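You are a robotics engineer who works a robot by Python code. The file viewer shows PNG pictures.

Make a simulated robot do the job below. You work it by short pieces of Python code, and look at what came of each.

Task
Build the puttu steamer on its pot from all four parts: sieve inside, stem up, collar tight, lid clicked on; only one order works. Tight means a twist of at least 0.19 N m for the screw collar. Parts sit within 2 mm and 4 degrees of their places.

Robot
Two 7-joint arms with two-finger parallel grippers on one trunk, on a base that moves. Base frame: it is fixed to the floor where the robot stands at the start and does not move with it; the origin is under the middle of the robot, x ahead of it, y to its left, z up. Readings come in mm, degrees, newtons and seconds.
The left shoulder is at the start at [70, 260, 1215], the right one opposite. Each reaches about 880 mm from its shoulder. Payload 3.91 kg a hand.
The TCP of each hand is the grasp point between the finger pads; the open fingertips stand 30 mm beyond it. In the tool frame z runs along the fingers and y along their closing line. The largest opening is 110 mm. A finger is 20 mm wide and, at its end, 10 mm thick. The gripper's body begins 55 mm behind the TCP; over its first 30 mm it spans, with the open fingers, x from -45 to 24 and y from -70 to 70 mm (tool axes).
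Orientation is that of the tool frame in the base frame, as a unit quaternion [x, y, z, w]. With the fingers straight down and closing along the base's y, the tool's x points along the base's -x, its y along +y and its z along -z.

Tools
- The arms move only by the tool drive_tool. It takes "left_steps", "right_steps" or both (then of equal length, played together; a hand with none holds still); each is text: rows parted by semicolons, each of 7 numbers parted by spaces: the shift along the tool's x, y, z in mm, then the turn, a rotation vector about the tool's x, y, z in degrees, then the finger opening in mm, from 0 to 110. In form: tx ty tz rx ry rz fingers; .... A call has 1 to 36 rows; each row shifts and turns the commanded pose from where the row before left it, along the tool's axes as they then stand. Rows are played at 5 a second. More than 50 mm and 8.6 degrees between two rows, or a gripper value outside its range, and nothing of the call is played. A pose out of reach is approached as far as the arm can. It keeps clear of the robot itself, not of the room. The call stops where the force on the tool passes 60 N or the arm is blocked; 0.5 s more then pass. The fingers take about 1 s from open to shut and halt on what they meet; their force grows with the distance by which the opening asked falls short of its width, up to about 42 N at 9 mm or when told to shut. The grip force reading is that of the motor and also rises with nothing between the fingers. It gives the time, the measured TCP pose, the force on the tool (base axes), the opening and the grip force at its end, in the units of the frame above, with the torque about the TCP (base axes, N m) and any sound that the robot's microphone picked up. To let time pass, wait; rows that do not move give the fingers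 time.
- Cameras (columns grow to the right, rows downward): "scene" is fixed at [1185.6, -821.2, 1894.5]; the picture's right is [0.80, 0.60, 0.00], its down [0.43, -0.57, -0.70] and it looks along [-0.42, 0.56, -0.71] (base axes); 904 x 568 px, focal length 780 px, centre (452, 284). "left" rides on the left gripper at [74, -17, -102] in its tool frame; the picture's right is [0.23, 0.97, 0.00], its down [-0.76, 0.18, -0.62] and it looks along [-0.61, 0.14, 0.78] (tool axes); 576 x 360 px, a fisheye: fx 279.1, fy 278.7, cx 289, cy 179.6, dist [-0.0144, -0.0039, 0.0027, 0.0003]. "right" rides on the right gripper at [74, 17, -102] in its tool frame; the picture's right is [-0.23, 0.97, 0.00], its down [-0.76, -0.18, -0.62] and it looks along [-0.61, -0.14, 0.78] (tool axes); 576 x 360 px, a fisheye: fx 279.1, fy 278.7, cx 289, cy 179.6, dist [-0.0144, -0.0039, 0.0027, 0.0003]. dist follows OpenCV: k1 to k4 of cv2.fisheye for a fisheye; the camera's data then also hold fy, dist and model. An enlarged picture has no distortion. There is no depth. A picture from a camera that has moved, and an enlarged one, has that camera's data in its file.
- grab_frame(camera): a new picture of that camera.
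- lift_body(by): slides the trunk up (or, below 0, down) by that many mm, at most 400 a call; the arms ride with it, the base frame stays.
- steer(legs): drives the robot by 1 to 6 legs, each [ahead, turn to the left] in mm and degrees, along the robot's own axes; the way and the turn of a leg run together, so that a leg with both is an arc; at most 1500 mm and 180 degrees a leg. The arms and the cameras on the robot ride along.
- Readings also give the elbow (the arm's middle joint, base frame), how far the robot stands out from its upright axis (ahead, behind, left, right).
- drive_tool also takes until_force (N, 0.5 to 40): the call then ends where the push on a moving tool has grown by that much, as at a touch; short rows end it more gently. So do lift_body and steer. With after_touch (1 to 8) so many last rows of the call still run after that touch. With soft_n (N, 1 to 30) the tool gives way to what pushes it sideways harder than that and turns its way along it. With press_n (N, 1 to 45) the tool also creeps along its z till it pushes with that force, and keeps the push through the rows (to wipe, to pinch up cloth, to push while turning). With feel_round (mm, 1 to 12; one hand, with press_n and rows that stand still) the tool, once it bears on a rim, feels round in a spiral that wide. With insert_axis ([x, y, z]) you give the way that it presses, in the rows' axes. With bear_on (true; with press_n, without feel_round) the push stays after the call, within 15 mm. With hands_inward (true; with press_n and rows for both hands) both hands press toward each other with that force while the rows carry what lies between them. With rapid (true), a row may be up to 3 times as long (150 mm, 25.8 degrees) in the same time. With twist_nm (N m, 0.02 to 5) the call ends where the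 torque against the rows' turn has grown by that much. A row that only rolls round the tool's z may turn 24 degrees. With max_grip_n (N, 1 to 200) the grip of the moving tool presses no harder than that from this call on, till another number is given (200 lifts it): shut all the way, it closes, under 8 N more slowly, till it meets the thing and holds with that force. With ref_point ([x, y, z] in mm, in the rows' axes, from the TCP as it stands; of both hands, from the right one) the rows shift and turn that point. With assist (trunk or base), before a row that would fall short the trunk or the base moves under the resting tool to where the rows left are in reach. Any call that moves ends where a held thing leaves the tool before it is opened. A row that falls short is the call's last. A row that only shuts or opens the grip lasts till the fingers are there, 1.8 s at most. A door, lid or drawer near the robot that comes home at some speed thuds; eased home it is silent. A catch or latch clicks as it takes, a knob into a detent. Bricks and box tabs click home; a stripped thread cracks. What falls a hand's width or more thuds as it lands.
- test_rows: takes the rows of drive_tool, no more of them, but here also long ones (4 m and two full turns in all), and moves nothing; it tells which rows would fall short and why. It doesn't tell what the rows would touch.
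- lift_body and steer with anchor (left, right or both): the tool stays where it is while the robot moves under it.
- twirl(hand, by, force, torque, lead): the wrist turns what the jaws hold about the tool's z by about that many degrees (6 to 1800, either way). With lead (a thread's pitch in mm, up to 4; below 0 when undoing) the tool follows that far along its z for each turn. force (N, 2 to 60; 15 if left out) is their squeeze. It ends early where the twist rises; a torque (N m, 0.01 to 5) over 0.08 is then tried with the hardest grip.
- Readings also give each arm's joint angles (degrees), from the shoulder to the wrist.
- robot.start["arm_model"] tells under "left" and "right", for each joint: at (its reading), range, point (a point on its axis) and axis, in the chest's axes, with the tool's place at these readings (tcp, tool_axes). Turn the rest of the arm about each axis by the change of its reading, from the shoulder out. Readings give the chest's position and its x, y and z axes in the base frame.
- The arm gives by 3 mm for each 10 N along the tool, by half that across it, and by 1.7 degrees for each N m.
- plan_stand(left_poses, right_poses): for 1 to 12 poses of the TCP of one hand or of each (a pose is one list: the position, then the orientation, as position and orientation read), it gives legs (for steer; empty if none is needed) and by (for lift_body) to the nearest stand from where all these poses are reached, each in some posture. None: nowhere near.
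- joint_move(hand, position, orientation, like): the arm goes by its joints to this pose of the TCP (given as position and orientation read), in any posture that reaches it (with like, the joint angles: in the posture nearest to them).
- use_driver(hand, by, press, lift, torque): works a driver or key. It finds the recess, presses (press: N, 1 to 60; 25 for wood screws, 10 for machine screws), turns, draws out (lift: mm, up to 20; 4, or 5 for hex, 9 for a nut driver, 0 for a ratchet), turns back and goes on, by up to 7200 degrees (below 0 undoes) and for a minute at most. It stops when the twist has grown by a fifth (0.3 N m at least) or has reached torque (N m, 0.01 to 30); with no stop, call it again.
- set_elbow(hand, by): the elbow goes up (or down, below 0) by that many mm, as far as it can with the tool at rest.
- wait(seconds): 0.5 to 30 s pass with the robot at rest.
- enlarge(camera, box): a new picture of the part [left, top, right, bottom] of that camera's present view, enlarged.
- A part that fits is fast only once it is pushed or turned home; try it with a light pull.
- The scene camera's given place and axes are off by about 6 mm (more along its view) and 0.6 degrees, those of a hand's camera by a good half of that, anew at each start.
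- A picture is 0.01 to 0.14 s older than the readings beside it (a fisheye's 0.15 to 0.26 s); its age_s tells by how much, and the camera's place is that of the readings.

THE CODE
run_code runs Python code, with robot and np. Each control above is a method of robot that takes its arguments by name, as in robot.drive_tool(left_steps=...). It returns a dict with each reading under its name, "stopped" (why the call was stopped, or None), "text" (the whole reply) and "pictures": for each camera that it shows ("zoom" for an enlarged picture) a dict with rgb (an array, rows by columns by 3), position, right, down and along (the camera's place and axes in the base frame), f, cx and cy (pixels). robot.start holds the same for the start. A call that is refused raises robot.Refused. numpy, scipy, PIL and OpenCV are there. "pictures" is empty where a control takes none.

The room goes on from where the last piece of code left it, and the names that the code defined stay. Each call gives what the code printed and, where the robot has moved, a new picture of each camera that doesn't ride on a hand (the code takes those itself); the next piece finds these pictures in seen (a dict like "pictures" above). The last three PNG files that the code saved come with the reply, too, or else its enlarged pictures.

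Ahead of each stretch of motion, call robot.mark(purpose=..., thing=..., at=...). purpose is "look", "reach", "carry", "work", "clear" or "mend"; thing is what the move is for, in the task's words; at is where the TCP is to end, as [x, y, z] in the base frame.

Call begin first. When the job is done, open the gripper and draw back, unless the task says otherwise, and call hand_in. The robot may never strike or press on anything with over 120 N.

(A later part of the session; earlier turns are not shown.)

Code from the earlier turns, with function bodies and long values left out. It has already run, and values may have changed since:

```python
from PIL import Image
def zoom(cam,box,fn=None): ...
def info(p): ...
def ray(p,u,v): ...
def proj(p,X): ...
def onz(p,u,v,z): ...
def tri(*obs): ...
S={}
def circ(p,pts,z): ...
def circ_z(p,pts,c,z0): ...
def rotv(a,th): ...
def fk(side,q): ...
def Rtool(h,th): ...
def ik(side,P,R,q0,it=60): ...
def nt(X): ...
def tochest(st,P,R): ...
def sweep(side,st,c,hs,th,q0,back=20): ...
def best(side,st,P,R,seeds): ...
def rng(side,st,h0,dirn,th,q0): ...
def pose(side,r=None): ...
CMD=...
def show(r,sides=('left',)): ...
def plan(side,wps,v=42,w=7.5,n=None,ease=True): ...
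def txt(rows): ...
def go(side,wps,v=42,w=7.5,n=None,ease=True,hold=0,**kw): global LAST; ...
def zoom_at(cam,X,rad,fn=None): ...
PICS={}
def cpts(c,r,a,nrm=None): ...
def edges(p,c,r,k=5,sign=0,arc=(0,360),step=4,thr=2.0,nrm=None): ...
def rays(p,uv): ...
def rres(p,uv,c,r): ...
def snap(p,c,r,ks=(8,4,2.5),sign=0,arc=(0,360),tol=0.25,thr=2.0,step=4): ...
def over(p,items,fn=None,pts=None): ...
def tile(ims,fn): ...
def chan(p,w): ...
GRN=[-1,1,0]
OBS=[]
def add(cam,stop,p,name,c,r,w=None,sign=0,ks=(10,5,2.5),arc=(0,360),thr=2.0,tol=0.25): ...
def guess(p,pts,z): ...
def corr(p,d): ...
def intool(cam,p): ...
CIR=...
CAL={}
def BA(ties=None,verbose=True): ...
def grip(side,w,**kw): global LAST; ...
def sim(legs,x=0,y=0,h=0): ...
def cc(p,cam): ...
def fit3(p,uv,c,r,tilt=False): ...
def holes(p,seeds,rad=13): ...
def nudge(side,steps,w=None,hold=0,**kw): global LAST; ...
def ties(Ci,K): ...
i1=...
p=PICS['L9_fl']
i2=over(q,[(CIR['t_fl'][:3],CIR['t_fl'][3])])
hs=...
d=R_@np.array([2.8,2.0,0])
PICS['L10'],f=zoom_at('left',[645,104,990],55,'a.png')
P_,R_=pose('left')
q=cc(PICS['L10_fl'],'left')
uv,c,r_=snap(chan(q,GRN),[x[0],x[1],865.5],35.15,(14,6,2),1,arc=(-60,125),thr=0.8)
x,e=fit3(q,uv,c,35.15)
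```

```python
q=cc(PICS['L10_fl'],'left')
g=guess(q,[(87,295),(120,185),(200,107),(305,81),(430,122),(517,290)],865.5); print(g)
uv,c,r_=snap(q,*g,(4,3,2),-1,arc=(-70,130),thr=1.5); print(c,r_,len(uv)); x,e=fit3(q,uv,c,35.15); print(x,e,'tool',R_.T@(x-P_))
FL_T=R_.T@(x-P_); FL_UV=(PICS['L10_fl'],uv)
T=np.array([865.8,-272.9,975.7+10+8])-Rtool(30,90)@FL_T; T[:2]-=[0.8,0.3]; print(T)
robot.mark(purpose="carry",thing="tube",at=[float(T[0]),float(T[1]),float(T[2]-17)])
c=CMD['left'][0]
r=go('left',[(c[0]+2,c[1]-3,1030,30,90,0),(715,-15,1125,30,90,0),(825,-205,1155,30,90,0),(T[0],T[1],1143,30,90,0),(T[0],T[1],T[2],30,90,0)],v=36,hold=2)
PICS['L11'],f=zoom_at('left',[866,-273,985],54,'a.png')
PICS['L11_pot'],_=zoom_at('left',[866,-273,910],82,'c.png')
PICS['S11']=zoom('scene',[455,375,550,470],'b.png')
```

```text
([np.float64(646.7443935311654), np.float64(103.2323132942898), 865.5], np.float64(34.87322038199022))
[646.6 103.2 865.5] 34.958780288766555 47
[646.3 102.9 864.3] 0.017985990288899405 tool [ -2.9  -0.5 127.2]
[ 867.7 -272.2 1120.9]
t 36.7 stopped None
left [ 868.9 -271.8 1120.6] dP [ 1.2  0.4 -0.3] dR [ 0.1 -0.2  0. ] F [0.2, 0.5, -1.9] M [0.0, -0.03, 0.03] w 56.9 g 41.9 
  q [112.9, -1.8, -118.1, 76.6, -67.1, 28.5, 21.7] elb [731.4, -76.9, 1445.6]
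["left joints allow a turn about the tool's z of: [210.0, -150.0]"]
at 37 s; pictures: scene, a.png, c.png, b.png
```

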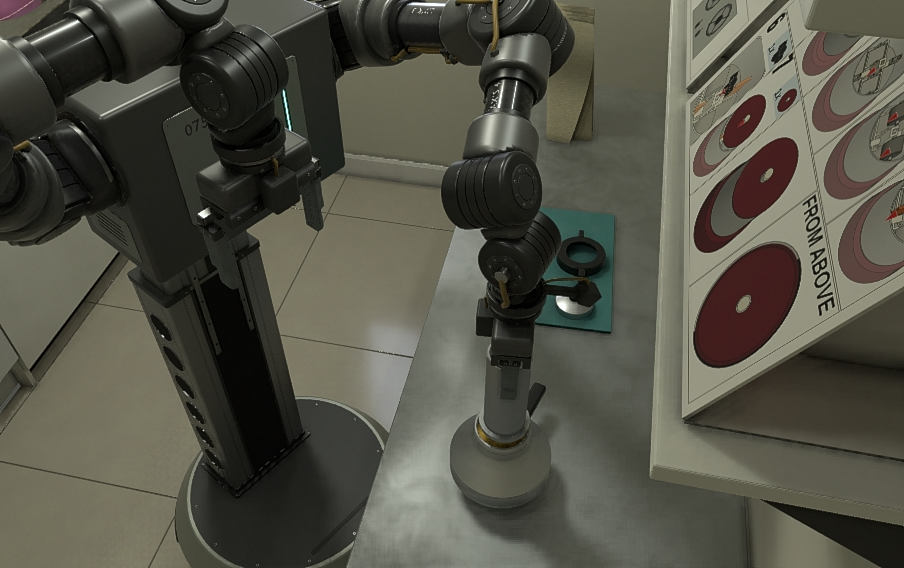

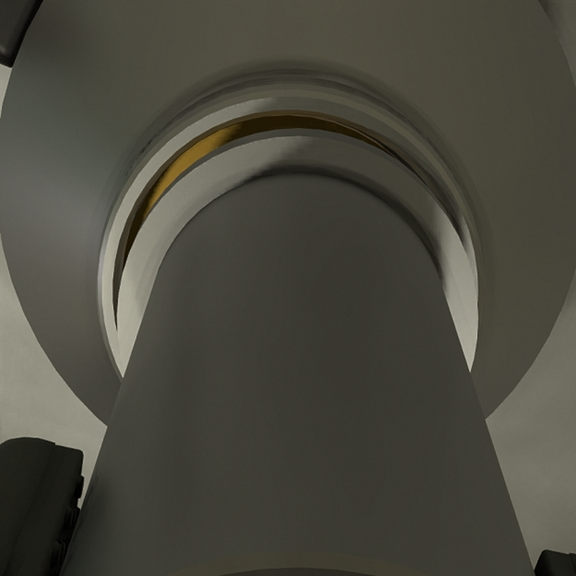

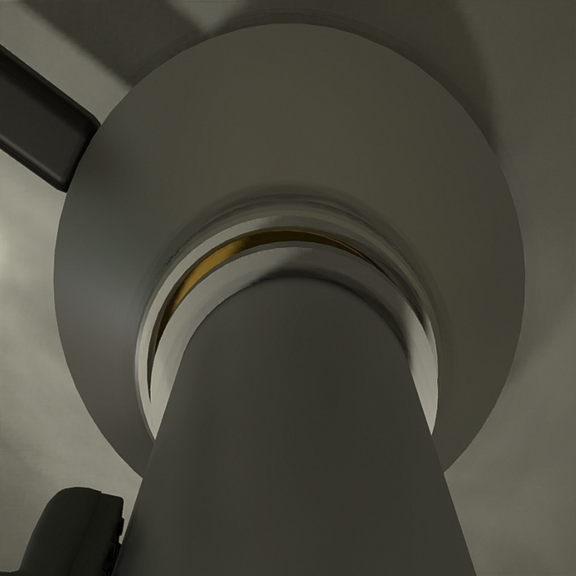

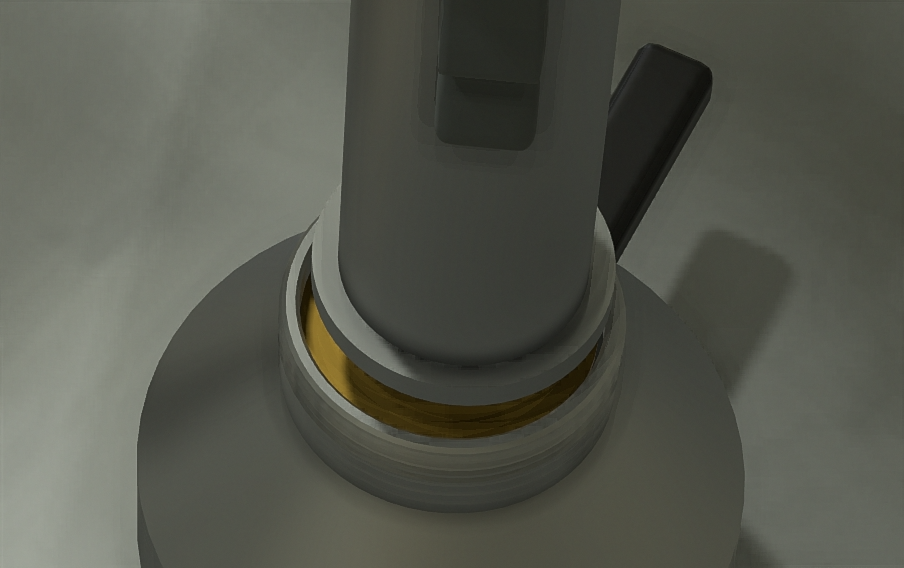

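```python
P_,R_=pose('left'); fl=P_+R_@FL_T; print(fl)
p=PICS['L11']
i1=add('left','L11',p,'f_h11',*guess(p,[(117,310),(145,220),(220,153),(300,136),(400,168),(465,250),(478,320)],fl[2]),None,-1,ks=(3,2,2),arc=(-75,135),thr=1.0)
p=PICS['S11']
i2=add('scene','S',p,'f_h11',*guess(p,[(312,258),(335,322),(400,374),(470,386),(560,363),(615,270),(325,208),(600,212)],fl[2]),None,-1,ks=(3,2,2),arc=(-190,60),thr=0.8,tol=0.3)
i3=add('left','L11',PICS['L11_pot'],'p_sh',*guess(PICS['L11_pot'],[(54,280),(130,85),(290,23),(460,100),(525,280),(490,415)],909.5),None,0,ks=(4,3,2),thr=0.8,arc=(-100,160))
CIR['f_h11']=list(fl)+[35.1]
ties3=ties
def ties(Ci,K): return ties3(Ci,K)+[(Ci['f_h11'][3]-Ci['t_fl'][3])/0.1]
BA(ties)
tile([i1,i3],'a.png'); i2.save('b.png')
q=corr(PICS['S11'],CAL['scene'])
def lean(q,pl_,pr_,cxy):
    out=[]
    for a,b in zip(pl_,pr_):
        o,d1=ray(q,*a); _,d2=ray(q,*b); d=(d1+d2); t=((np.array(cxy)-o[:2])@d[:2])/(d[:2]@d[:2]); out.append(o+t*d)
    return np.array(out)
print(lean(q,[(350,2),(339,250)],[(620,10),(592,262)],[866,-273]))
```

```text
[ 866.7 -272.7  993.4]
left L11 f_h11 48 [ 869.1 -271.7  993.4] 35.04
scene S f_h11 53 [ 863.8 -277.3  993.4] 35.22
left L11 p_sh 62 [ 867.8 -271.   909.5] 73.62
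cost 30.17685134783188
scene [ 6.43 -4.11  4.94 -0.15  0.01  0.05] [1.39 1.98 2.48 0.08 0.06 0.08]
left [ 0.27  1.01  0.06  0.03 -0.05  0.01] [0.34 0.45 0.85 0.09 0.09 0.1 ]
right [ 0.27 -0.56  1.46  0.18 -0.1  -0.07] [1.39 1.81 1.74 0.18 0.18 0.21]
L0 [ 0.08 -0.07 -0.24  0.08  0.03 -0.05]
L1 [-0.3   0.17  0.46 -0.02 -0.05  0.02]
L11 [ 0.01  0.67 -0.31 -0.19 -0.   -0.  ]
L2 [ 0.2   0.26 -0.03 -0.01 -0.09  0.02]
L3 [-0.37 -0.32 -0.31  0.03 -0.06 -0.01]
L5 [ 0.2  -0.14 -0.31  0.08  0.14  0.04]
L6 [ 0.09 -0.04  1.52 -0.1  -0.01 -0.02]
L7 [-0.06 -0.32 -0.71  0.12  0.01  0.01]
R0 [ 0.01 -0.02  0.06  0.03 -0.02 -0.01]
s_old [583.8  240.22 860.07  35.05] [0.44 0.42 0.97 0.06]
s_new [631.71 194.04 860.07  35.05] [0.4  0.41 0.96 0.07]
c_hole [728.34 199.3  878.19  30.01] [0.48 0.45 0.95 0.06]
t_in [ 645.2   104.03 1007.63   25.74] [0.37 0.4  0.9  0.06]
t_fl [645.22 104.04 865.3   35.04] [0.37 0.41 1.02 0.12]
n_in [ 865.99 -272.74  975.34   36.83] [0.43 0.54 1.05 0.13]
p_sh [ 865.96 -272.76  909.23   74.07] [0.43 0.52 1.1  0.19]
s_h5 [ 838.73 -238.34 1029.28   21.05] [0.39 0.47 0.96 0.06]
s_h6 [ 866.77 -273.18  989.01   21.04] [0.41 0.5  1.   0.06]
s_ring [631.7  193.98 860.1   21.05] [0.4  0.42 0.98 0.05]
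s_h7 [ 868.09 -273.5   977.8    21.05] [0.41 0.5  1.01 0.06]
f_h11 [ 867.99 -272.84  995.5    34.99] [0.42 0.48 1.04 0.1 ]
k1 [513.16 250.86 854.9 ]
k2 [715.24 357.76 854.87]
k3 [662.11 -31.81 854.93]
[[ 867.7 -272.  1089. ]
 [ 867.9 -271.9  995.4]]
at 37 s; pictures: a.png, b.png
```

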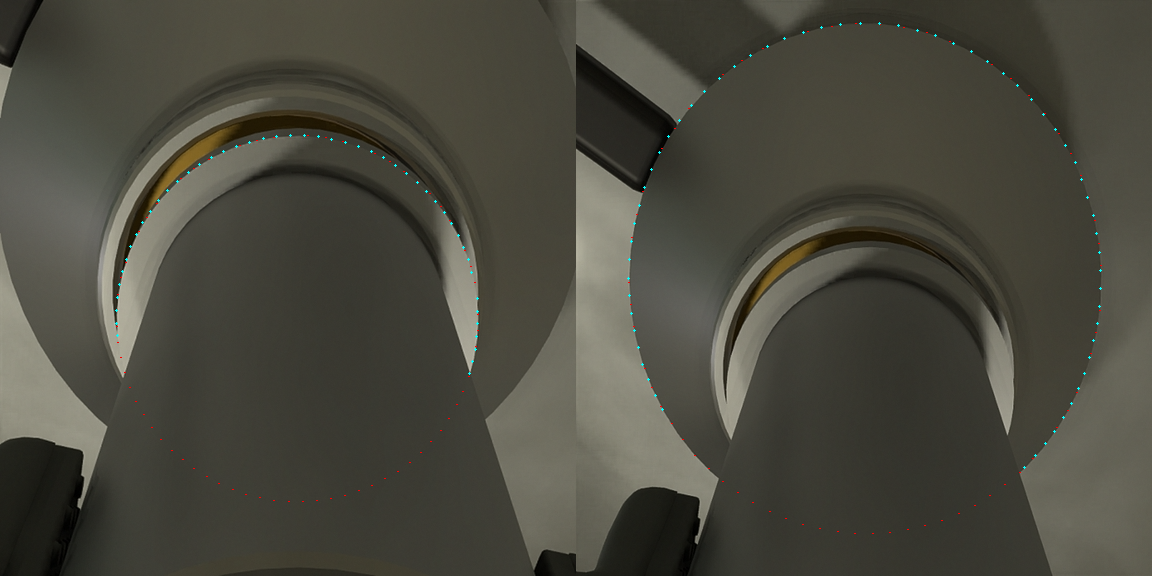

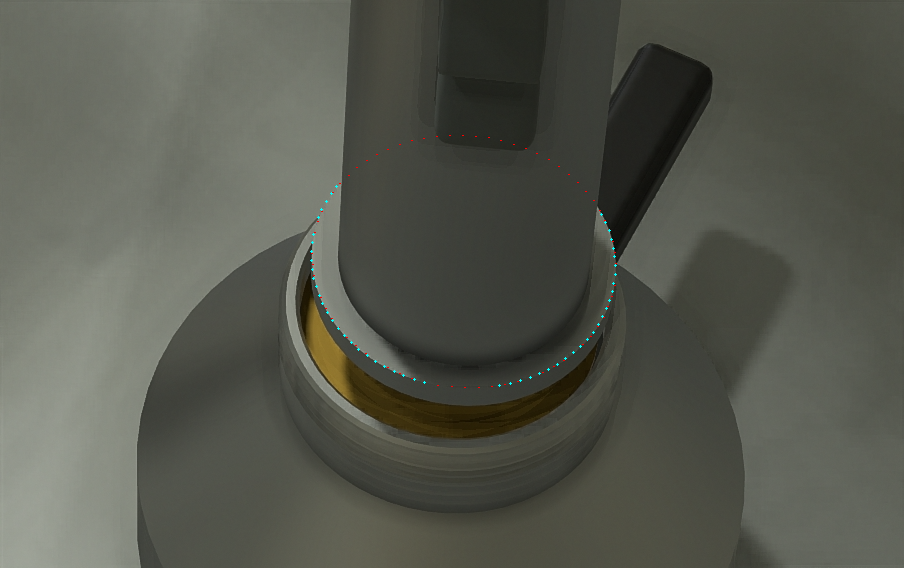

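```python
z0=CMD['left'][0][2]
r=nudge('left',[(-1.4,0.1,-2),(-0.8,0,-3),(0,0,-3),(0,0,-2.5),(0,0,-2),(0,0,-2),(0,0,-1.5)]+[(0,0,-1)]*7,until_force=3.5)
print(z0-r['left_position'][2])
PICS['L12'],f=zoom_at('left',[866,-273,980],54,'a.png')
PICS['S12']=zoom('scene',[455,375,550,470],'b.png')
```

```text
t 39.8 stopped stopped in row 13 (left hand): the force on the tool changed by as much as was asked; the commanded pose now lies on the row's line, as far along as the tool got
left [ 868.3 -272.5 1101.8] dP [ 2.8 -0.4  3.9] dR [ 0.  -0.1  0. ] F [-1.0, 0.1, -2.0] M [0.0, 0.01, 0.02] w 56.9 g 41.8 
  q [110.9, -1.8, -118.3, 76.8, -66.3, 26.6, 22.2] elb [732.7, -77.2, 1431.9]
["left joints allow a turn about the tool's z of: [210.0, -150.0]", "stopped in row 13 (left hand): the force on the tool changed by as much as was asked; the commanded pose now lies on the row's line, as far along as the tool got"]
19.138972899364262
at 40 s; pictures: scene, a.png, b.png
```

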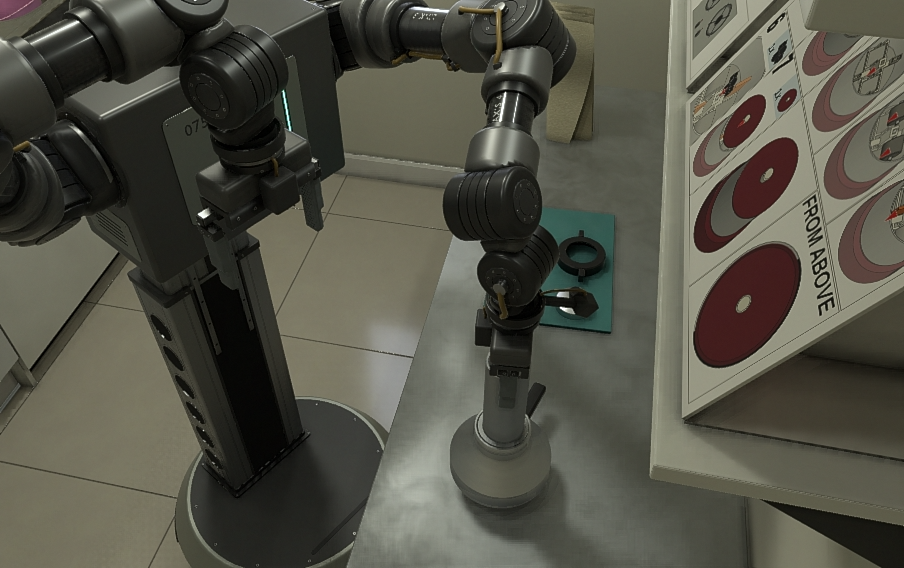

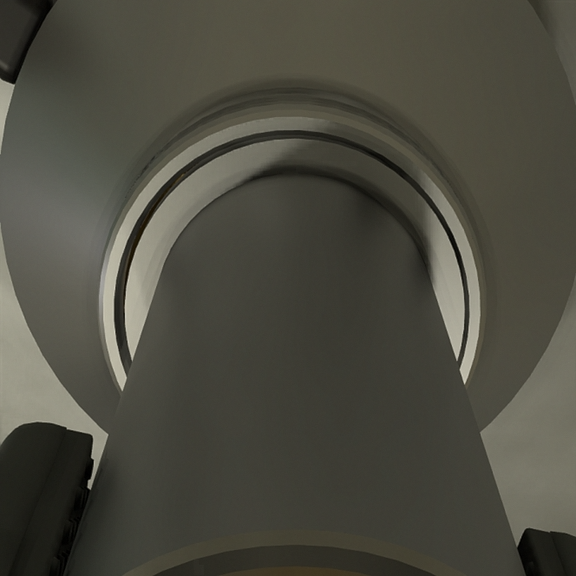

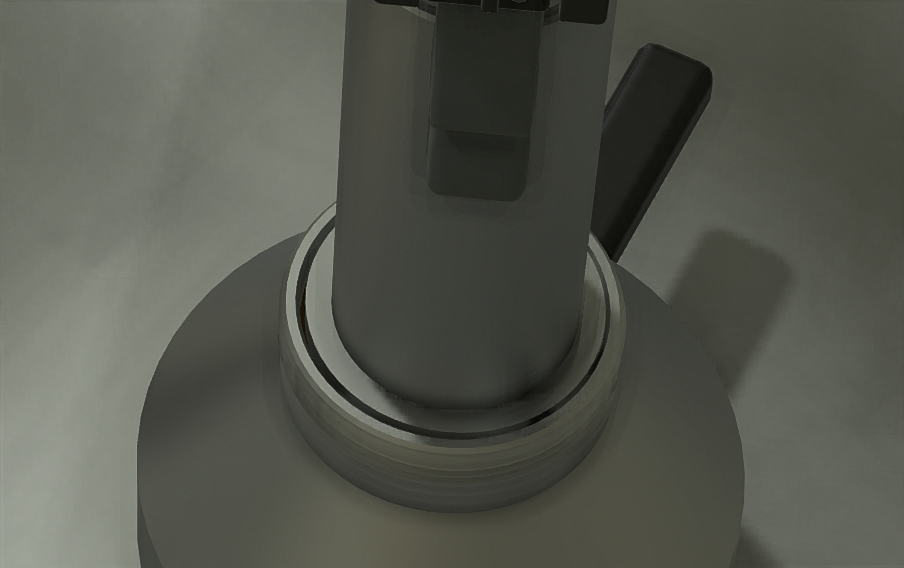

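```python
CMD['left'][0][2]=1101.8
TH=35.; D=20.
def ringwp(c,z,h,w,th=TH,d=D):
    P=np.array([c[0],c[1],z])-d*Rtool(h,th)[:,2]; return (P[0],P[1],P[2],h,th,w)
def test(side,wps,**kw):
    rows,end,Q=plan(side,wps,**kw); t=robot.test_rows(**{side+'_steps':txt(rows)}); print(len(rows),t['text']); return Q
c=CMD['left'][0].copy(); cc_=CIR['c_hole']
W=[(c[0],c[1],1150,30,90,92),(840,-215,1180,25,86,100),(745,60,1080,0,55,110),ringwp(cc_,955,-12,110),ringwp(cc_,915,-12,110)]
sv=CMD['left'][4]; CMD['left'][4]=90
Q=test('left',W,v=42,w=6.5); CMD['left'][4]=sv
print(Q)
```

```text
17 left hand would fall short: row 10, 11, 12, 13, 14 (row 10: joint 3, 4 at its end (1 is at the shoulder); short by 7.0 mm and 1.0 degrees; another posture of the arm reaches the last pose; with assist the robot looks for a place from which the rows are in reach)
[[ 865.5 -272.1 1126.2   30.    90.    90.6]
 [ 863.5 -267.8 1158.9   29.6   89.7   93.3]
 [ 845.4 -227.9 1178.4   26.1   87.    98.8]
 [ 830.3 -190.5 1178.6   22.8   83.9  101.6]
 [ 815.9 -153.3 1172.2   19.4   80.3  103.7]
 [ 801.7 -115.3 1161.3   15.9   76.3  105.6]
 [ 787.9  -76.8 1146.9   12.4   71.9  107.2]
 [ 774.8  -38.5 1130.1    8.8   67.3  108.5]
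 [ 762.7   -0.8 1111.7    5.4   62.7  109.4]
 [ 751.8   35.6 1092.9    2.1   58.1  109.9]
 [ 742.2   70.9 1074.4   -0.9   53.6  110. ]
 [ 732.3  111.9 1053.6   -4.4   48.   110. ]
 [ 722.9  153.6 1029.6   -7.9   42.1  110. ]
 [ 715.7  186.8 1002.2  -10.7   37.3  110. ]
 [ 712.4  202.4  971.1  -12.    35.   110. ]
 [ 712.3  202.7  942.1  -12.    35.   110. ]
 [ 712.3  202.7  926.5  -12.    35.   110. ]]
at 40 s; pictures: scene
```

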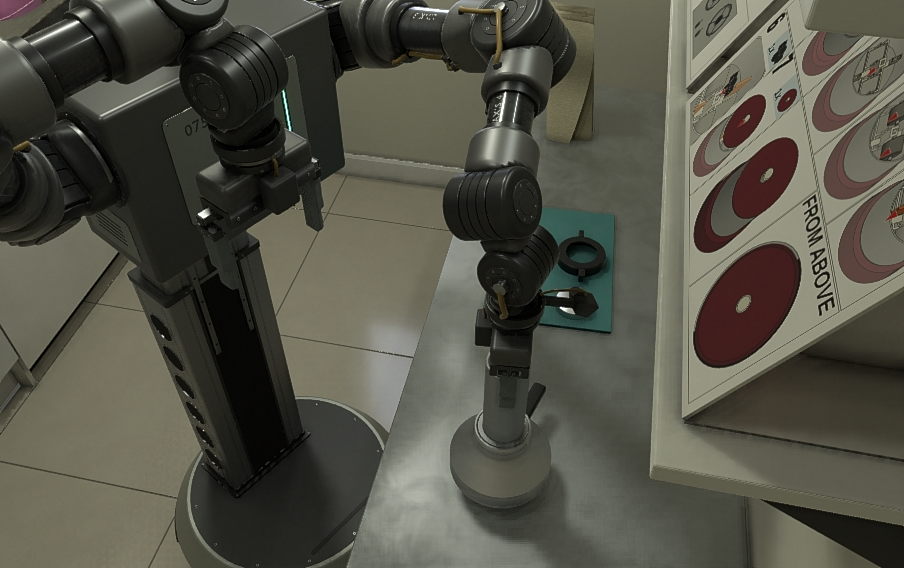

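```python
W=[(c[0],c[1],1152,30,90,92),(858,-215,1176,26,86,100),(835,-50,1075,8,64,110),(770,120,985,-6,42,110),ringwp(cc_,935,-12,110),ringwp(cc_,912,-12,110)]
sv=CMD['left'][4]; CMD['left'][4]=90
Q=test('left',W,v=42,w=6.5); CMD['left'][4]=sv
print(Q)
```

```text
18 every row is in reach
[[ 865.5 -272.1 1125.1   30.    90.    90.4]
 [ 865.3 -270.4 1156.4   29.9   89.9   92.6]
 [ 860.3 -232.2 1173.8   27.3   87.3   98.2]
 [ 855.4 -195.1 1173.3   24.2   84.1  101.8]
 [ 851.4 -161.9 1158.6   20.7   80.1  104.6]
 [ 847.5 -129.4 1135.5   16.9   75.5  107.1]
 [ 843.2  -97.1 1109.    13.    70.7  108.9]
 [ 837.9  -64.8 1084.3    9.5   66.   109.9]
 [ 831.   -32.3 1065.     6.4   61.6  110. ]
 [ 821.4    0.6 1046.9    3.5   57.1  110. ]
 [ 809.6   33.4 1029.2    0.8   52.6  110. ]
 [ 796.    65.9 1012.2   -1.8   48.3  110. ]
 [ 781.1   97.8  996.    -4.3   44.4  110. ]
 [ 764.6  129.6  980.9   -6.7   41.1  110. ]
 [ 738.6  168.1  969.6   -9.5   37.8  110. ]
 [ 716.1  197.9  956.3  -11.7   35.4  110. ]
 [ 712.3  202.7  938.6  -12.    35.   110. ]
 [ 712.3  202.7  923.5  -12.    35.   110. ]]
at 40 s; pictures: scene
```

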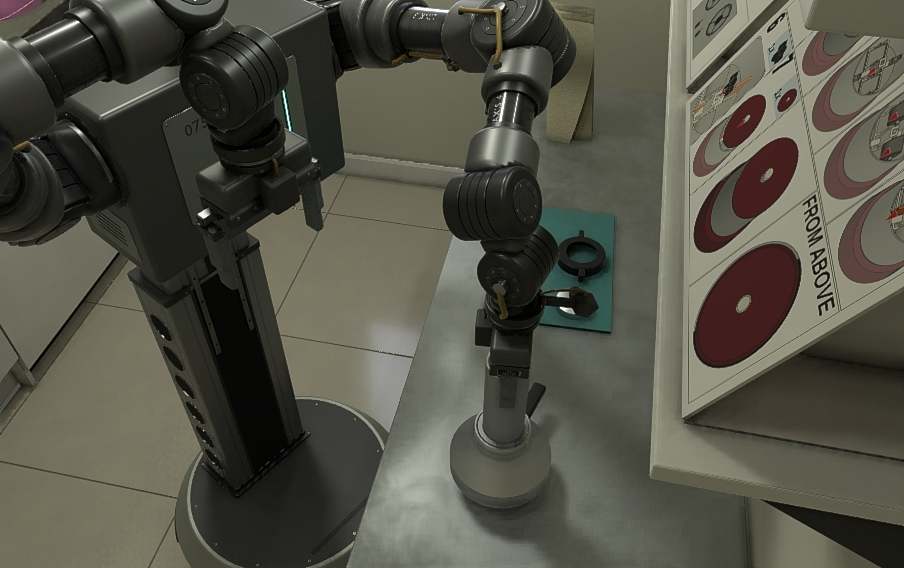

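```python
robot.mark(purpose="clear",thing="tube",at=[865,-272,1168])
r=grip('left',88,max_grip_n=200)
robot.mark(purpose="reach",thing="collar",at=[float(x) for x in ringwp(cc_,875,-12,110)[:3]])
W=[(c[0]+1,c[1],1168,30,90,96),(858,-215,1182,26,86,104),(835,-50,1078,8,64,110),(770,120,985,-6,42,110),ringwp(cc_,935,-12,110),ringwp(cc_,912,-12,110)]
r=go('left',W,v=38,w=6.5,hold=2)
PICS['L13'],f=zoom_at('left',[728,199,876],72,'a.png')
Image.fromarray(f['rgb']).resize((1152,720),Image.LANCZOS).save('b.png')
PICS['S13']=zoom('scene',[440,320,570,480],'c.png')
```

```text
t 40.4 stopped None
left [ 866.8 -271.6 1102.6] dP [1.3 0.5 0.8] dR [ 0.  -0.1  0. ] F [1.1, 0.2, -0.2] M [-0.02, -0.01, 0.03] w 87.8 g 0.0 
  q [110.9, -1.7, -118.2, 77.1, -66.3, 26.5, 22.3] elb [734.2, -77.4, 1430.9]
["left joints allow a turn about the tool's z of: [210.0, -150.0]"]
t 44.7 stopped None
left [711.9 204.9 925.6] dP [-0.4  2.2  2.1] dR [ 0.2 -0.  -0.1] F [-0.6, -0.2, 0.1] M [0.02, 0.03, -0.03] w 108.0 g 0.1 
  q [62.1, 87.6, -129.9, 116.4, 34.1, -17.5, -109.5] elb [425.0, 357.9, 1273.2]
["left joints allow a turn about the tool's z of: [60.0, -280.0]"]
at 45 s; pictures: scene, a.png, b.png, c.png
```

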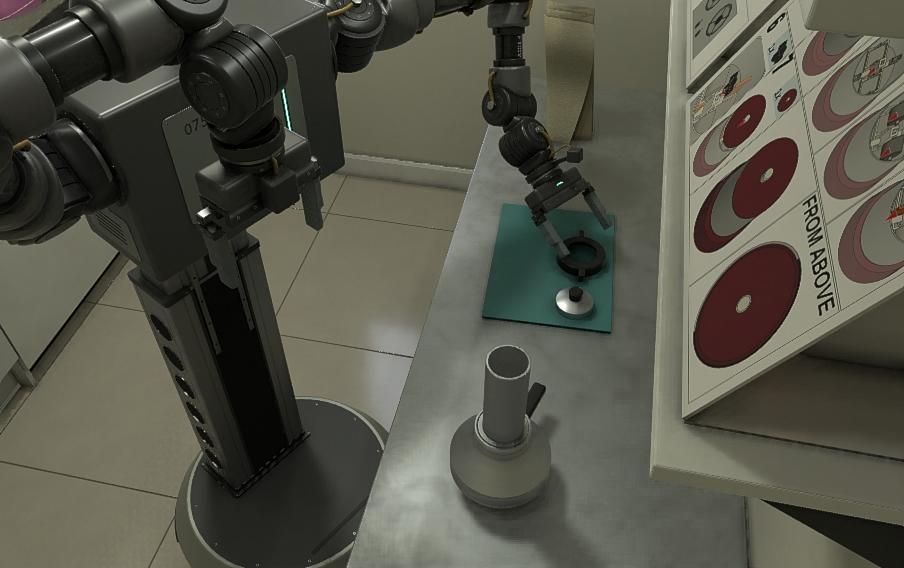

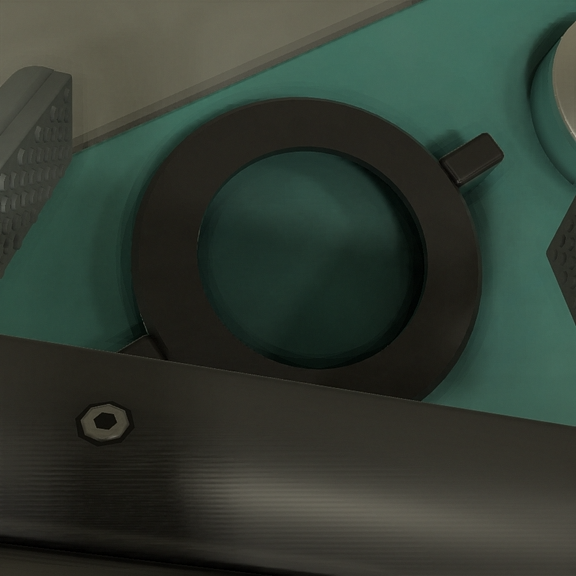

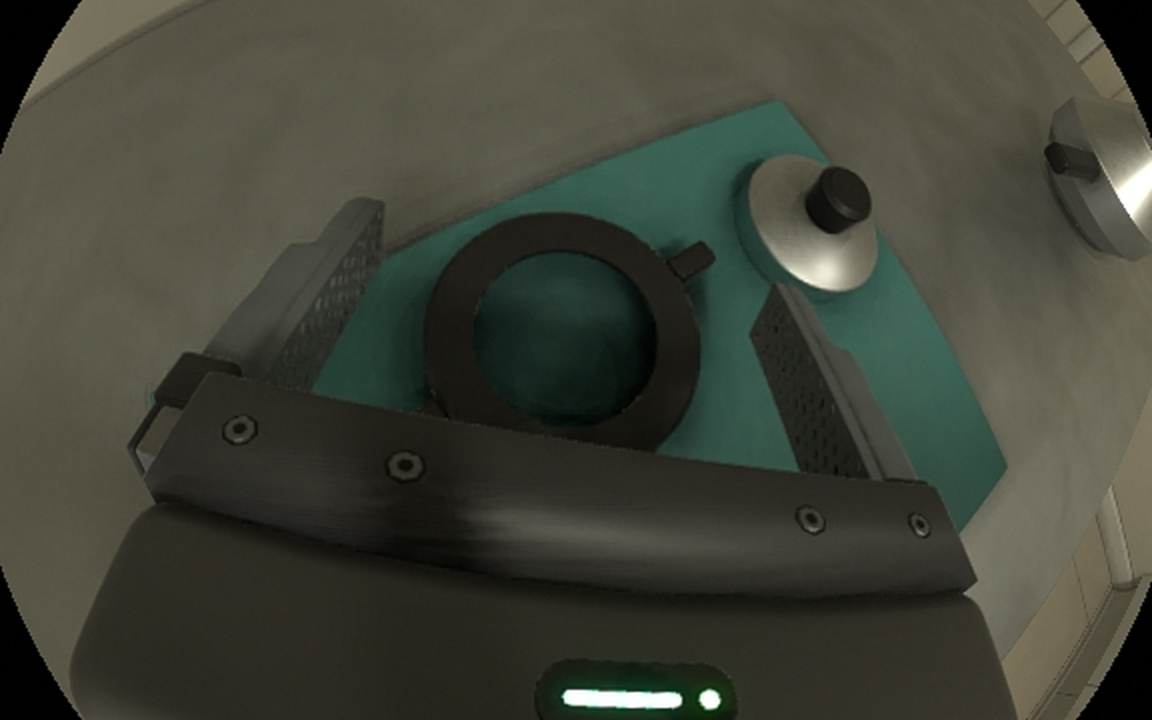

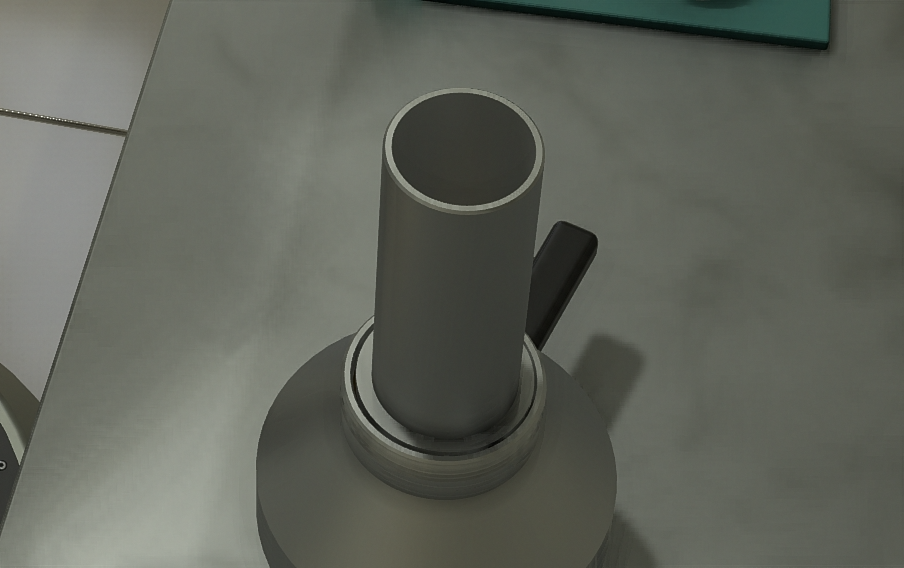

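```python
P_,R_=pose('left')
q=cc(PICS['L13'],'left')
uv,c,r_=snap(chan(q,GRN),*guess(q,[(197,255),(240,172),(315,147),(400,190),(427,265),(320,368)],878.2),(5,3,2),-1,thr=0.8); print(c,r_,len(uv))
x,e=fit3(q,uv,c,30.0); print('collar',x,e,'rel',x-P_); COLM=x
i1=over(q,[(x,30),(x-[0,0,1.5],46)],pts=[uv])
PICS['L13_lid'],_=zoom_at('left',[783,84,885],48); ql_=cc(PICS['L13_lid'],'left')
qs=cc(S['lid'],'scene'); lc,lr=guess(qs,[(273,275),(420,164),(626,305),(465,418)],873.5); print('lid scene',lc,lr)
print('knob top',circ_z(qs,[(410,195),(462,157),(517,196),(465,233)],lc,895),'wide',circ_z(qs,[(392,205),(531,208),(465,256)],lc,893),'bottom',circ_z(qs,[(395,262),(455,304),(510,280)],lc,880),'skirt',circ_z(qs,[(265,335),(330,435),(450,476),(570,440)],lc,860))
i2=over(ql_,[(lc,lr)]); tile([i1,i2],'a.png')
PICS['S13_top']=zoom('scene',[478,338,538,388]); qs=cc(PICS['S13_top'],'scene')
uv,c,r_=snap(qs,[866,-272.7,1118.5],25.7,(15,6,2),1); print('tube top',c,r_,len(uv)); over(qs,[(c,r_)],'b.png',[uv])
qs=cc(PICS['S13'],'scene'); print(lean(qs,[(381,200),(373,370)],[(540,200),(522,370)],[866,-272.7]))
```

```text
[728.7 198.3 878.2] 30.31259020391064 90
collar [728.2 198.6 879.9] 0.06138435885241449 rel [ 16.3  -6.3 -45.7]
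lid scene [np.float64(781.7208423512864), np.float64(85.87982843422752), 873.5] 33.18045244111308
knob top (array([899.1,  10. ]), 0.14) wide (array([896. ,  12.9]), 0.18) bottom (array([881.1,  11.2]), 0.04) skirt (array([857.7,  33.1]), 0.33)
tube top [ 866.9 -272.6 1118.5] 25.83257073495253 90
[[ 866.9 -272.1 1087.9]
 [ 867.2 -272.   979.4]]
at 45 s; pictures: a.png, b.png
```

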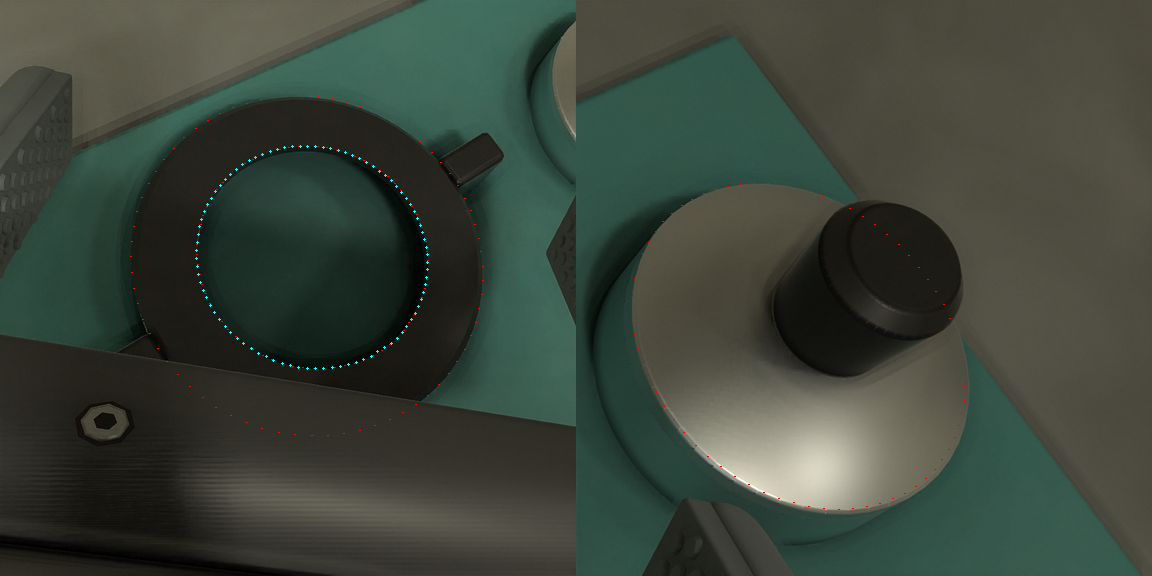

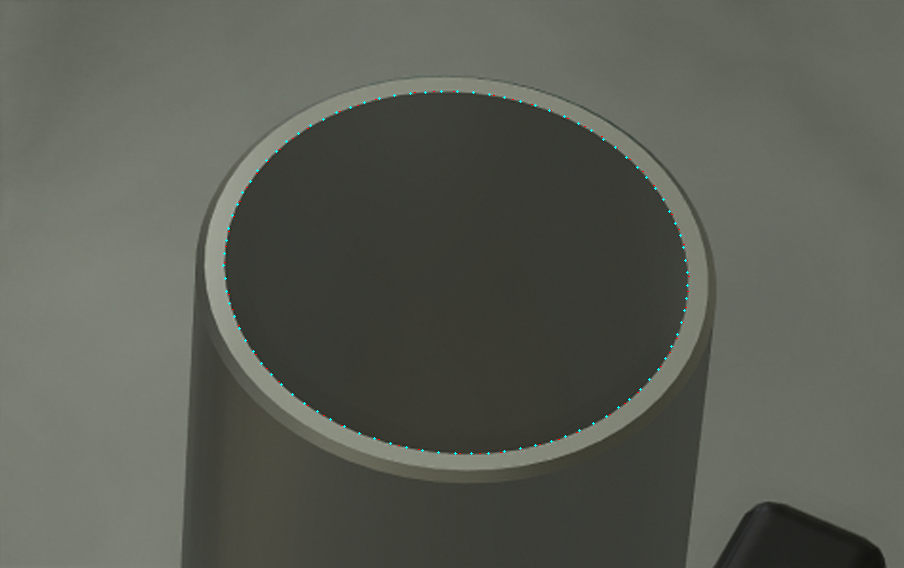

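```python
r=nudge('left',[(0.1,-1,-4),(0.1,-1,-5),(0.1,-0.7,-5),(0,0,-5),(0,0,-5),(0,0,-5),(0,0,-4),(0,0,-2.5),(0,0,-1.4)],w=106,hold=1,until_force=5)
P_,R_=pose('left')
PICS['L14'],f=zoom_at('left',[728,199,876],66,'a.png'); q=cc(PICS['L14'],'left')
uv,c,r_=snap(chan(q,GRN),COLM,30,(12,5,2),-1,thr=0.8); x,e=fit3(q,uv,c,30.0); print('collar',x,e,len(uv),'rel',x-P_,'tool',R_.T@(x-P_))
over(q,[(x,30)],'a.png',[uv])
zoom('scene',[535,205,625,290],'b.png');
```

```text
t 46.9 stopped None
left [715.2 200.7 887.9] dP [2.6 0.7 1.3] dR [ 0.3 -0.  -0. ] F [0.3, -1.1, 0.1] M [-0.02, 0.0, 0.02] w 108.0 g 0.1 
  q [53.5, 81.7, -127.3, 111.1, 40.7, -17.5, -109.0] elb [447.2, 351.1, 1247.3]
["left joints allow a turn about the tool's z of: [60.0, -280.0]"]
collar [729.5 198.3 878.4] 0.0707625206489364 90 rel [14.3 -2.4 -9.5] tool [ 0.5 -0.6 17.3]
at 47 s; pictures: scene, a.png, b.png
```

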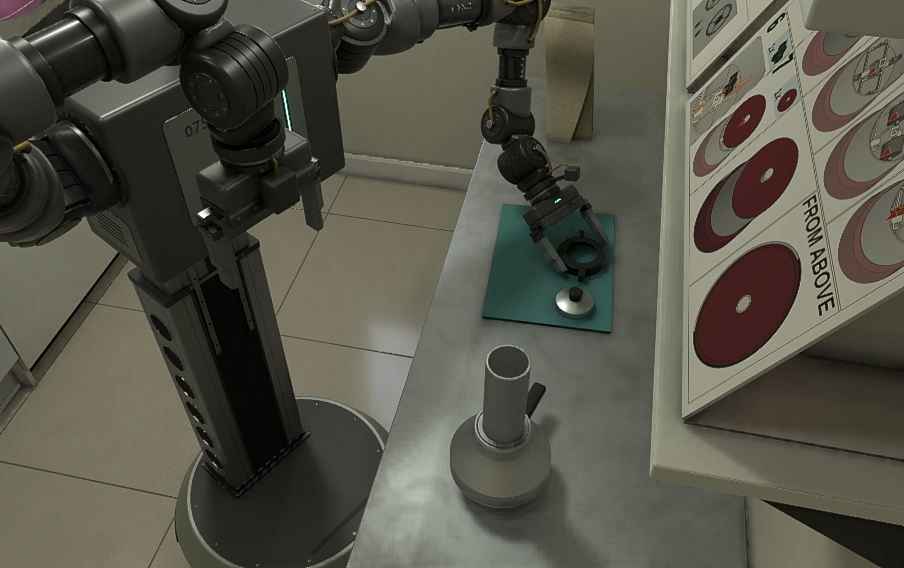

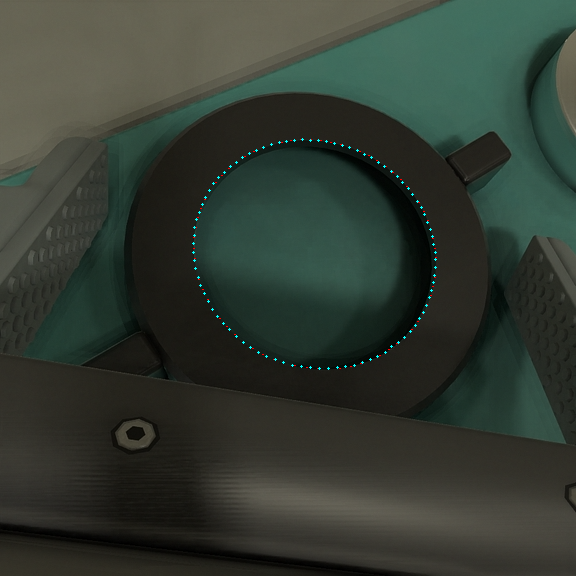

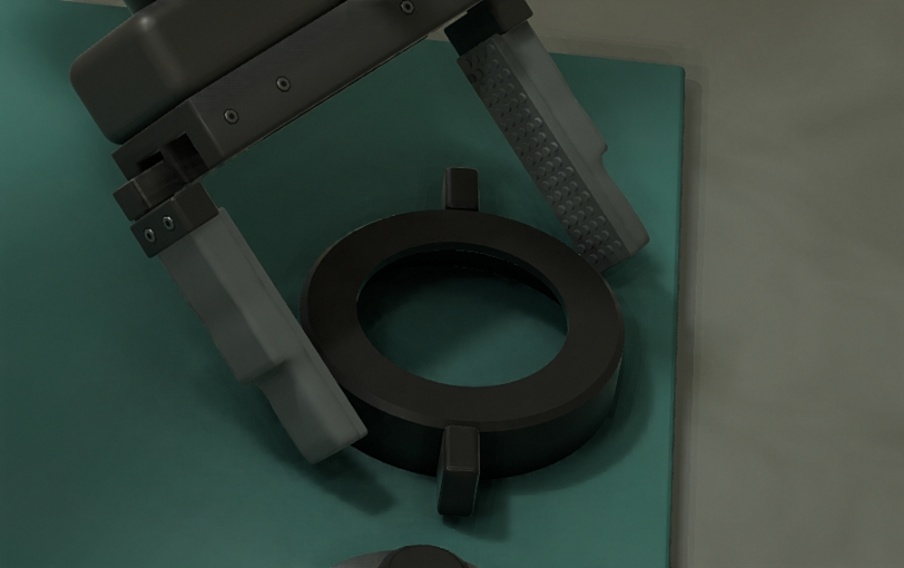

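```python
r=grip('left',0,max_grip_n=200)
def collar_in_hand(fn=None,g=None):
    P_,R_=pose('left'); g=P_+R_@(COL_T if g is None else g)
    p,f=zoom_at('left',g,60); q=cc(p,'left')
    return p,q,g
COL_T=np.array([0.5,0,17.3])
p,q,g=collar_in_hand(); P_,R_=pose('left')
uv,c,r_=snap(chan(q,GRN),g,30,(12,5,2),-1,thr=0.8); x,e=fit3(q,uv,c,30.0); COL_T=R_.T@(x-P_); print('collar',x,e,len(uv),'tool',COL_T)
x2,e=fit3(q,uv,c,30.0,True); print(x2[:3],np.degrees(x2[3:]),e)
over(q,[(x,30)],'a.png',[uv]); PICS['L15']=p; UV15=uv
def colwp(X,h,w=0,th=TH):
    P=np.array(X,float)-Rtool(h,th)@COL_T; return (P[0],P[1],P[2],h,th,w)
TT=np.array([866.7,-272.7,1118.5])
c=CMD['left'][0]
W=[(c[0],c[1],c[2]+35,-12,35,0),colwp([790,100,985],-12),colwp([860,-50,1085],-10),colwp([868,-170,1165],-5),colwp([866,-272.7,1172],0),colwp([865.7,-273.2,1147],0)]
Q=test('left',W,v=36); print(Q)
```

```text
t 48.2 stopped None
left [715.7 201.2 887.9] dP [3.1 1.2 1.3] dR [-0.1 -0.1 -0.1] F [0.3, 0.0, 0.5] M [-0.01, 0.05, 0.04] w 91.0 g 41.8 
  q [53.4, 81.7, -127.2, 110.8, 40.8, -17.1, -108.7] elb [447.2, 351.1, 1247.3]
["left joints allow a turn about the tool's z of: [60.0, -280.0]"]
collar [729.1 197.4 879.8] 0.0599727915597058 90 tool [ 1.4  0.9 16. ]
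[729.1 197.5 880. ] [0.3 0. ] 0.05269001691895266
20 every row is in reach
[[ 712.6  200.   905.3  -12.    35.     0. ]
 [ 714.5  197.4  932.9  -12.    35.     0. ]
 [ 727.9  178.4  952.6  -12.    35.     0. ]
 [ 748.4  148.6  969.   -12.    35.     0. ]
 [ 768.9  116.9  984.9  -12.    35.     0. ]
 [ 784.3   90.3 1002.5  -12.    35.     0. ]
 [ 799.7   64.3 1020.1  -11.8   35.     0. ]
 [ 815.1   37.9 1037.7  -11.5   35.     0. ]
 [ 828.9   11.1 1055.3  -11.1   35.     0. ]
 [ 839.7  -16.2 1073.   -10.6   35.     0. ]
 [ 846.1  -43.7 1091.1  -10.1   35.     0. ]
 [ 849.1  -71.3 1111.8   -9.3   35.     0. ]
 [ 851.5  -99.  1135.5   -8.2   35.     0. ]
 [ 853.3 -127.5 1156.9   -6.9   35.     0. ]
 [ 854.2 -157.3 1170.9   -5.5   35.     0. ]
 [ 854.  -193.  1175.5   -3.8   35.     0. ]
 [ 853.2 -237.4 1178.4   -1.7   35.     0. ]
 [ 852.3 -268.4 1180.    -0.2   35.     0. ]
 [ 851.9 -272.2 1170.8    0.    35.     0. ]
 [ 851.8 -272.3 1155.1    0.    35.     0. ]]
at 48 s; pictures: scene, a.png
```

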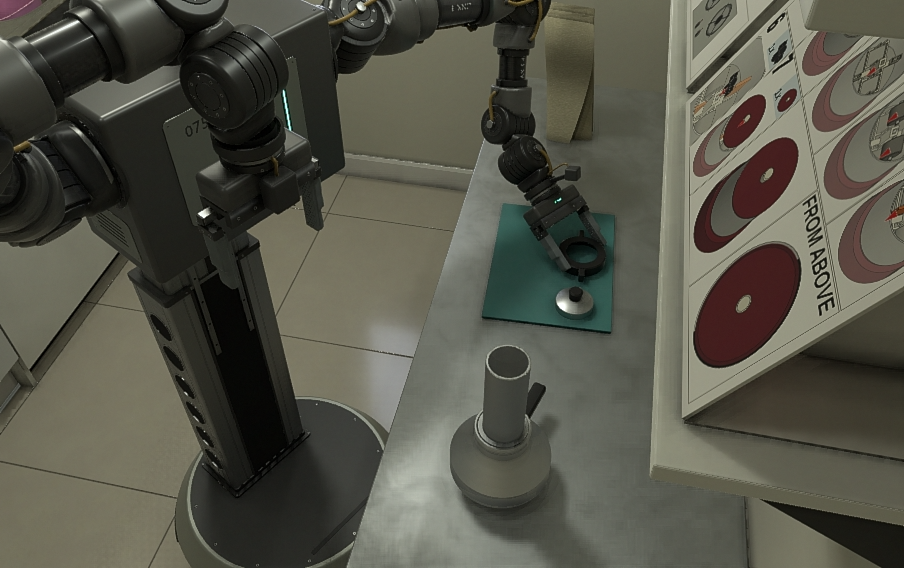

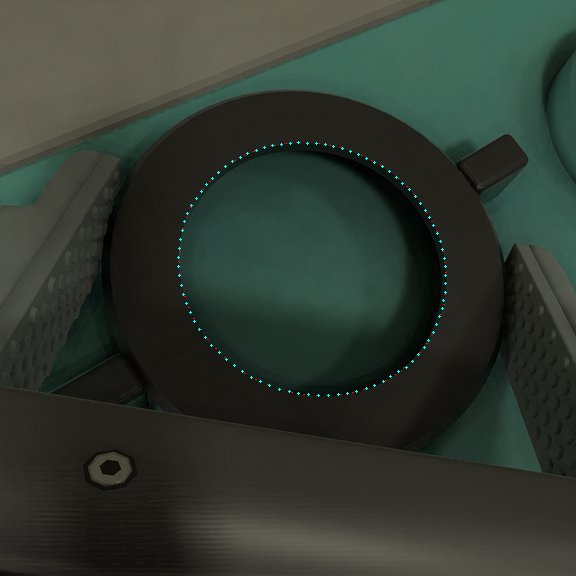

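```python
robot.mark(purpose="carry",thing="collar",at=[float(x) for x in colwp([866,-273,985],0)[:3]])
r=go('left',W,v=36,hold=2)
PICS['L16'],q,g=collar_in_hand(); Image.fromarray(q['rgb']).save('a.png')
PICS['S16']=zoom('scene',[458,305,558,395],'b.png')
```

```text
t 53.1 stopped None
left [ 854.7 -271.8 1155.2] dP [2.9 0.5 0.1] dR [ 0.1 -0.1 -0.2] F [-0.6, -0.2, -1.5] M [-0.01, 0.01, -0.01] w 91.0 g 41.8 
  q [122.8, -11.9, -125.5, 115.6, -73.9, -31.0, 41.8] elb [690.7, -136.4, 1494.9]
["left joints allow a turn about the tool's z of: [130.0, -130.0]"]
at 53 s; pictures: scene, a.png, b.png
```

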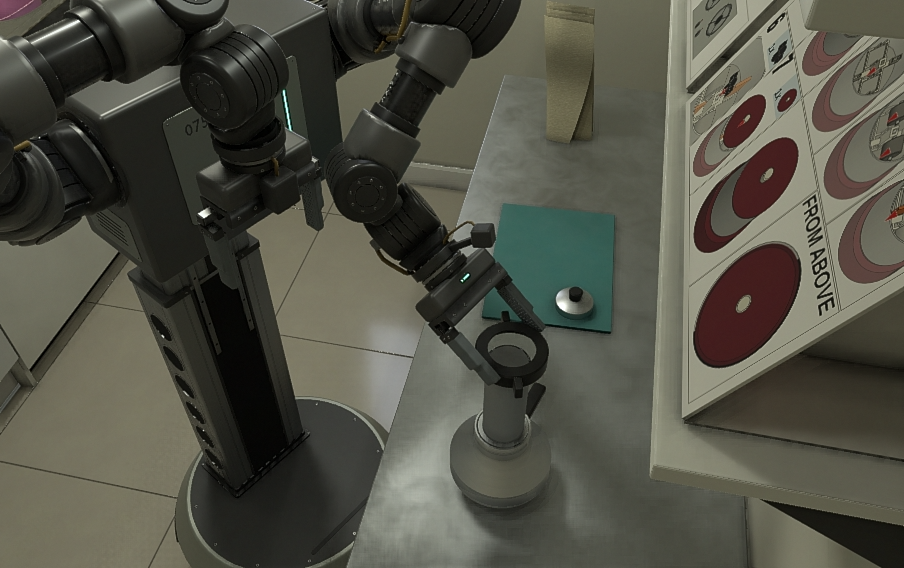

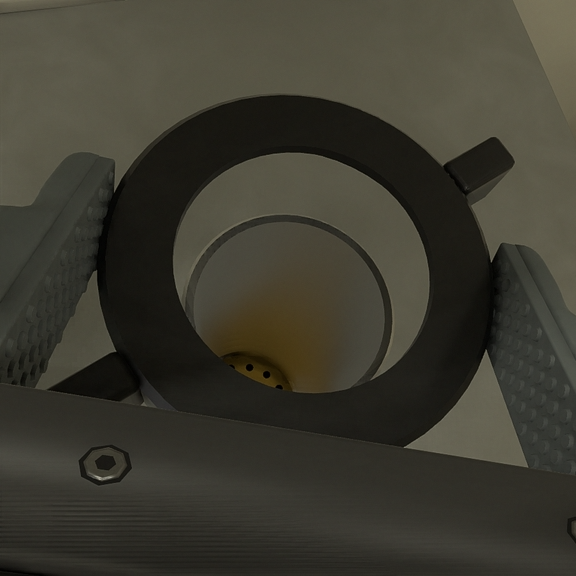

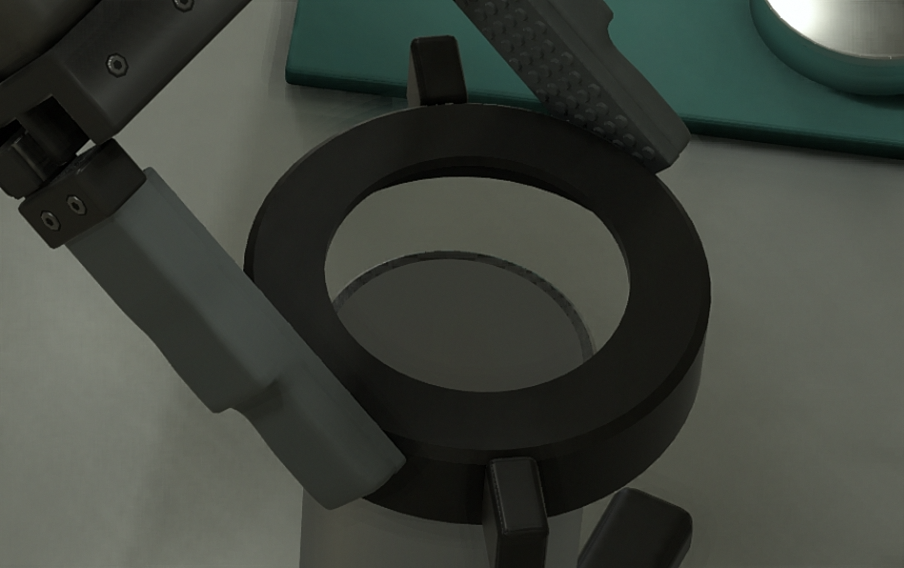

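```python
P_,R_=pose('left'); ch=P_+R_@COL_T; print(ch)
p=PICS['L16']; q=cc(p,'left')
uvt,c,r_=snap(q,*guess(q,[(194,305),(215,252),(285,221),(350,248),(385,320),(365,382)],1118.5),(3,2,2),-1,thr=0.6); xt,e=fit3(q,uvt,c,25.75); print('tube',c,r_,xt,e,len(uvt))
uvo,c2,r2=snap(q,*guess(q,[(110,262),(160,140),(290,95),(430,150),(492,290),(440,420)],ch[2]-1.5),(3,2,2),1,thr=1.5); print('collar outer',c2,r2,len(uvo))
pp=dict(PICS['L15']); pp.update({k:p[k] for k in ('position','right','down','along')}); pp=cc(pp,'left'); xc,e=fit3(pp,UV15,ch,30.); print('collar as gripped',xc)
i1=over(q,[(xc,30),(xt,25.75)],pts=[uvt,uvo])
qs=cc(PICS['S16'],'scene')
print('scene collar',circ(qs,[(324,268),(360,360),(490,392),(600,350),(630,280),(470,156),(570,185)],xc[2]), 'scene tube',circ(qs,[(336,312),(380,272),(450,258),(530,280),(588,355)],1118.5))
tile([i1],'a.png'); over(qs,[(xc,30),(xt,25.75)],'b.png')
c0=np.array([865.7,-273.2])
W=[colwp([*c0,985],0)]+[colwp([*c0,985],h) for h in range(-8,-137,-8)]
rows,end,Q=plan('left',W,v=25,w=8,ease=False); t=robot.test_rows(left_steps=txt(rows)); print(len(rows),t['text'])
```

```text
[ 868.6 -272.7 1147.1]
tube [ 866.5 -273.3 1118.5] 25.7856227465218 [ 866.4 -273.3 1118.7] 0.029788572452776333 64
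collar outer [ 867.8 -272.6 1145.6] 44.85871316981837 45
collar as gripped [ 868.8 -272.4 1145.9]
scene collar (array([ 869.4, -271.7,   30.5]), 0.71) scene tube (array([ 867.4, -273.1,   26.8]), 0.17)
25 every row is in reach
at 53 s; pictures: scene, a.png, b.png
```

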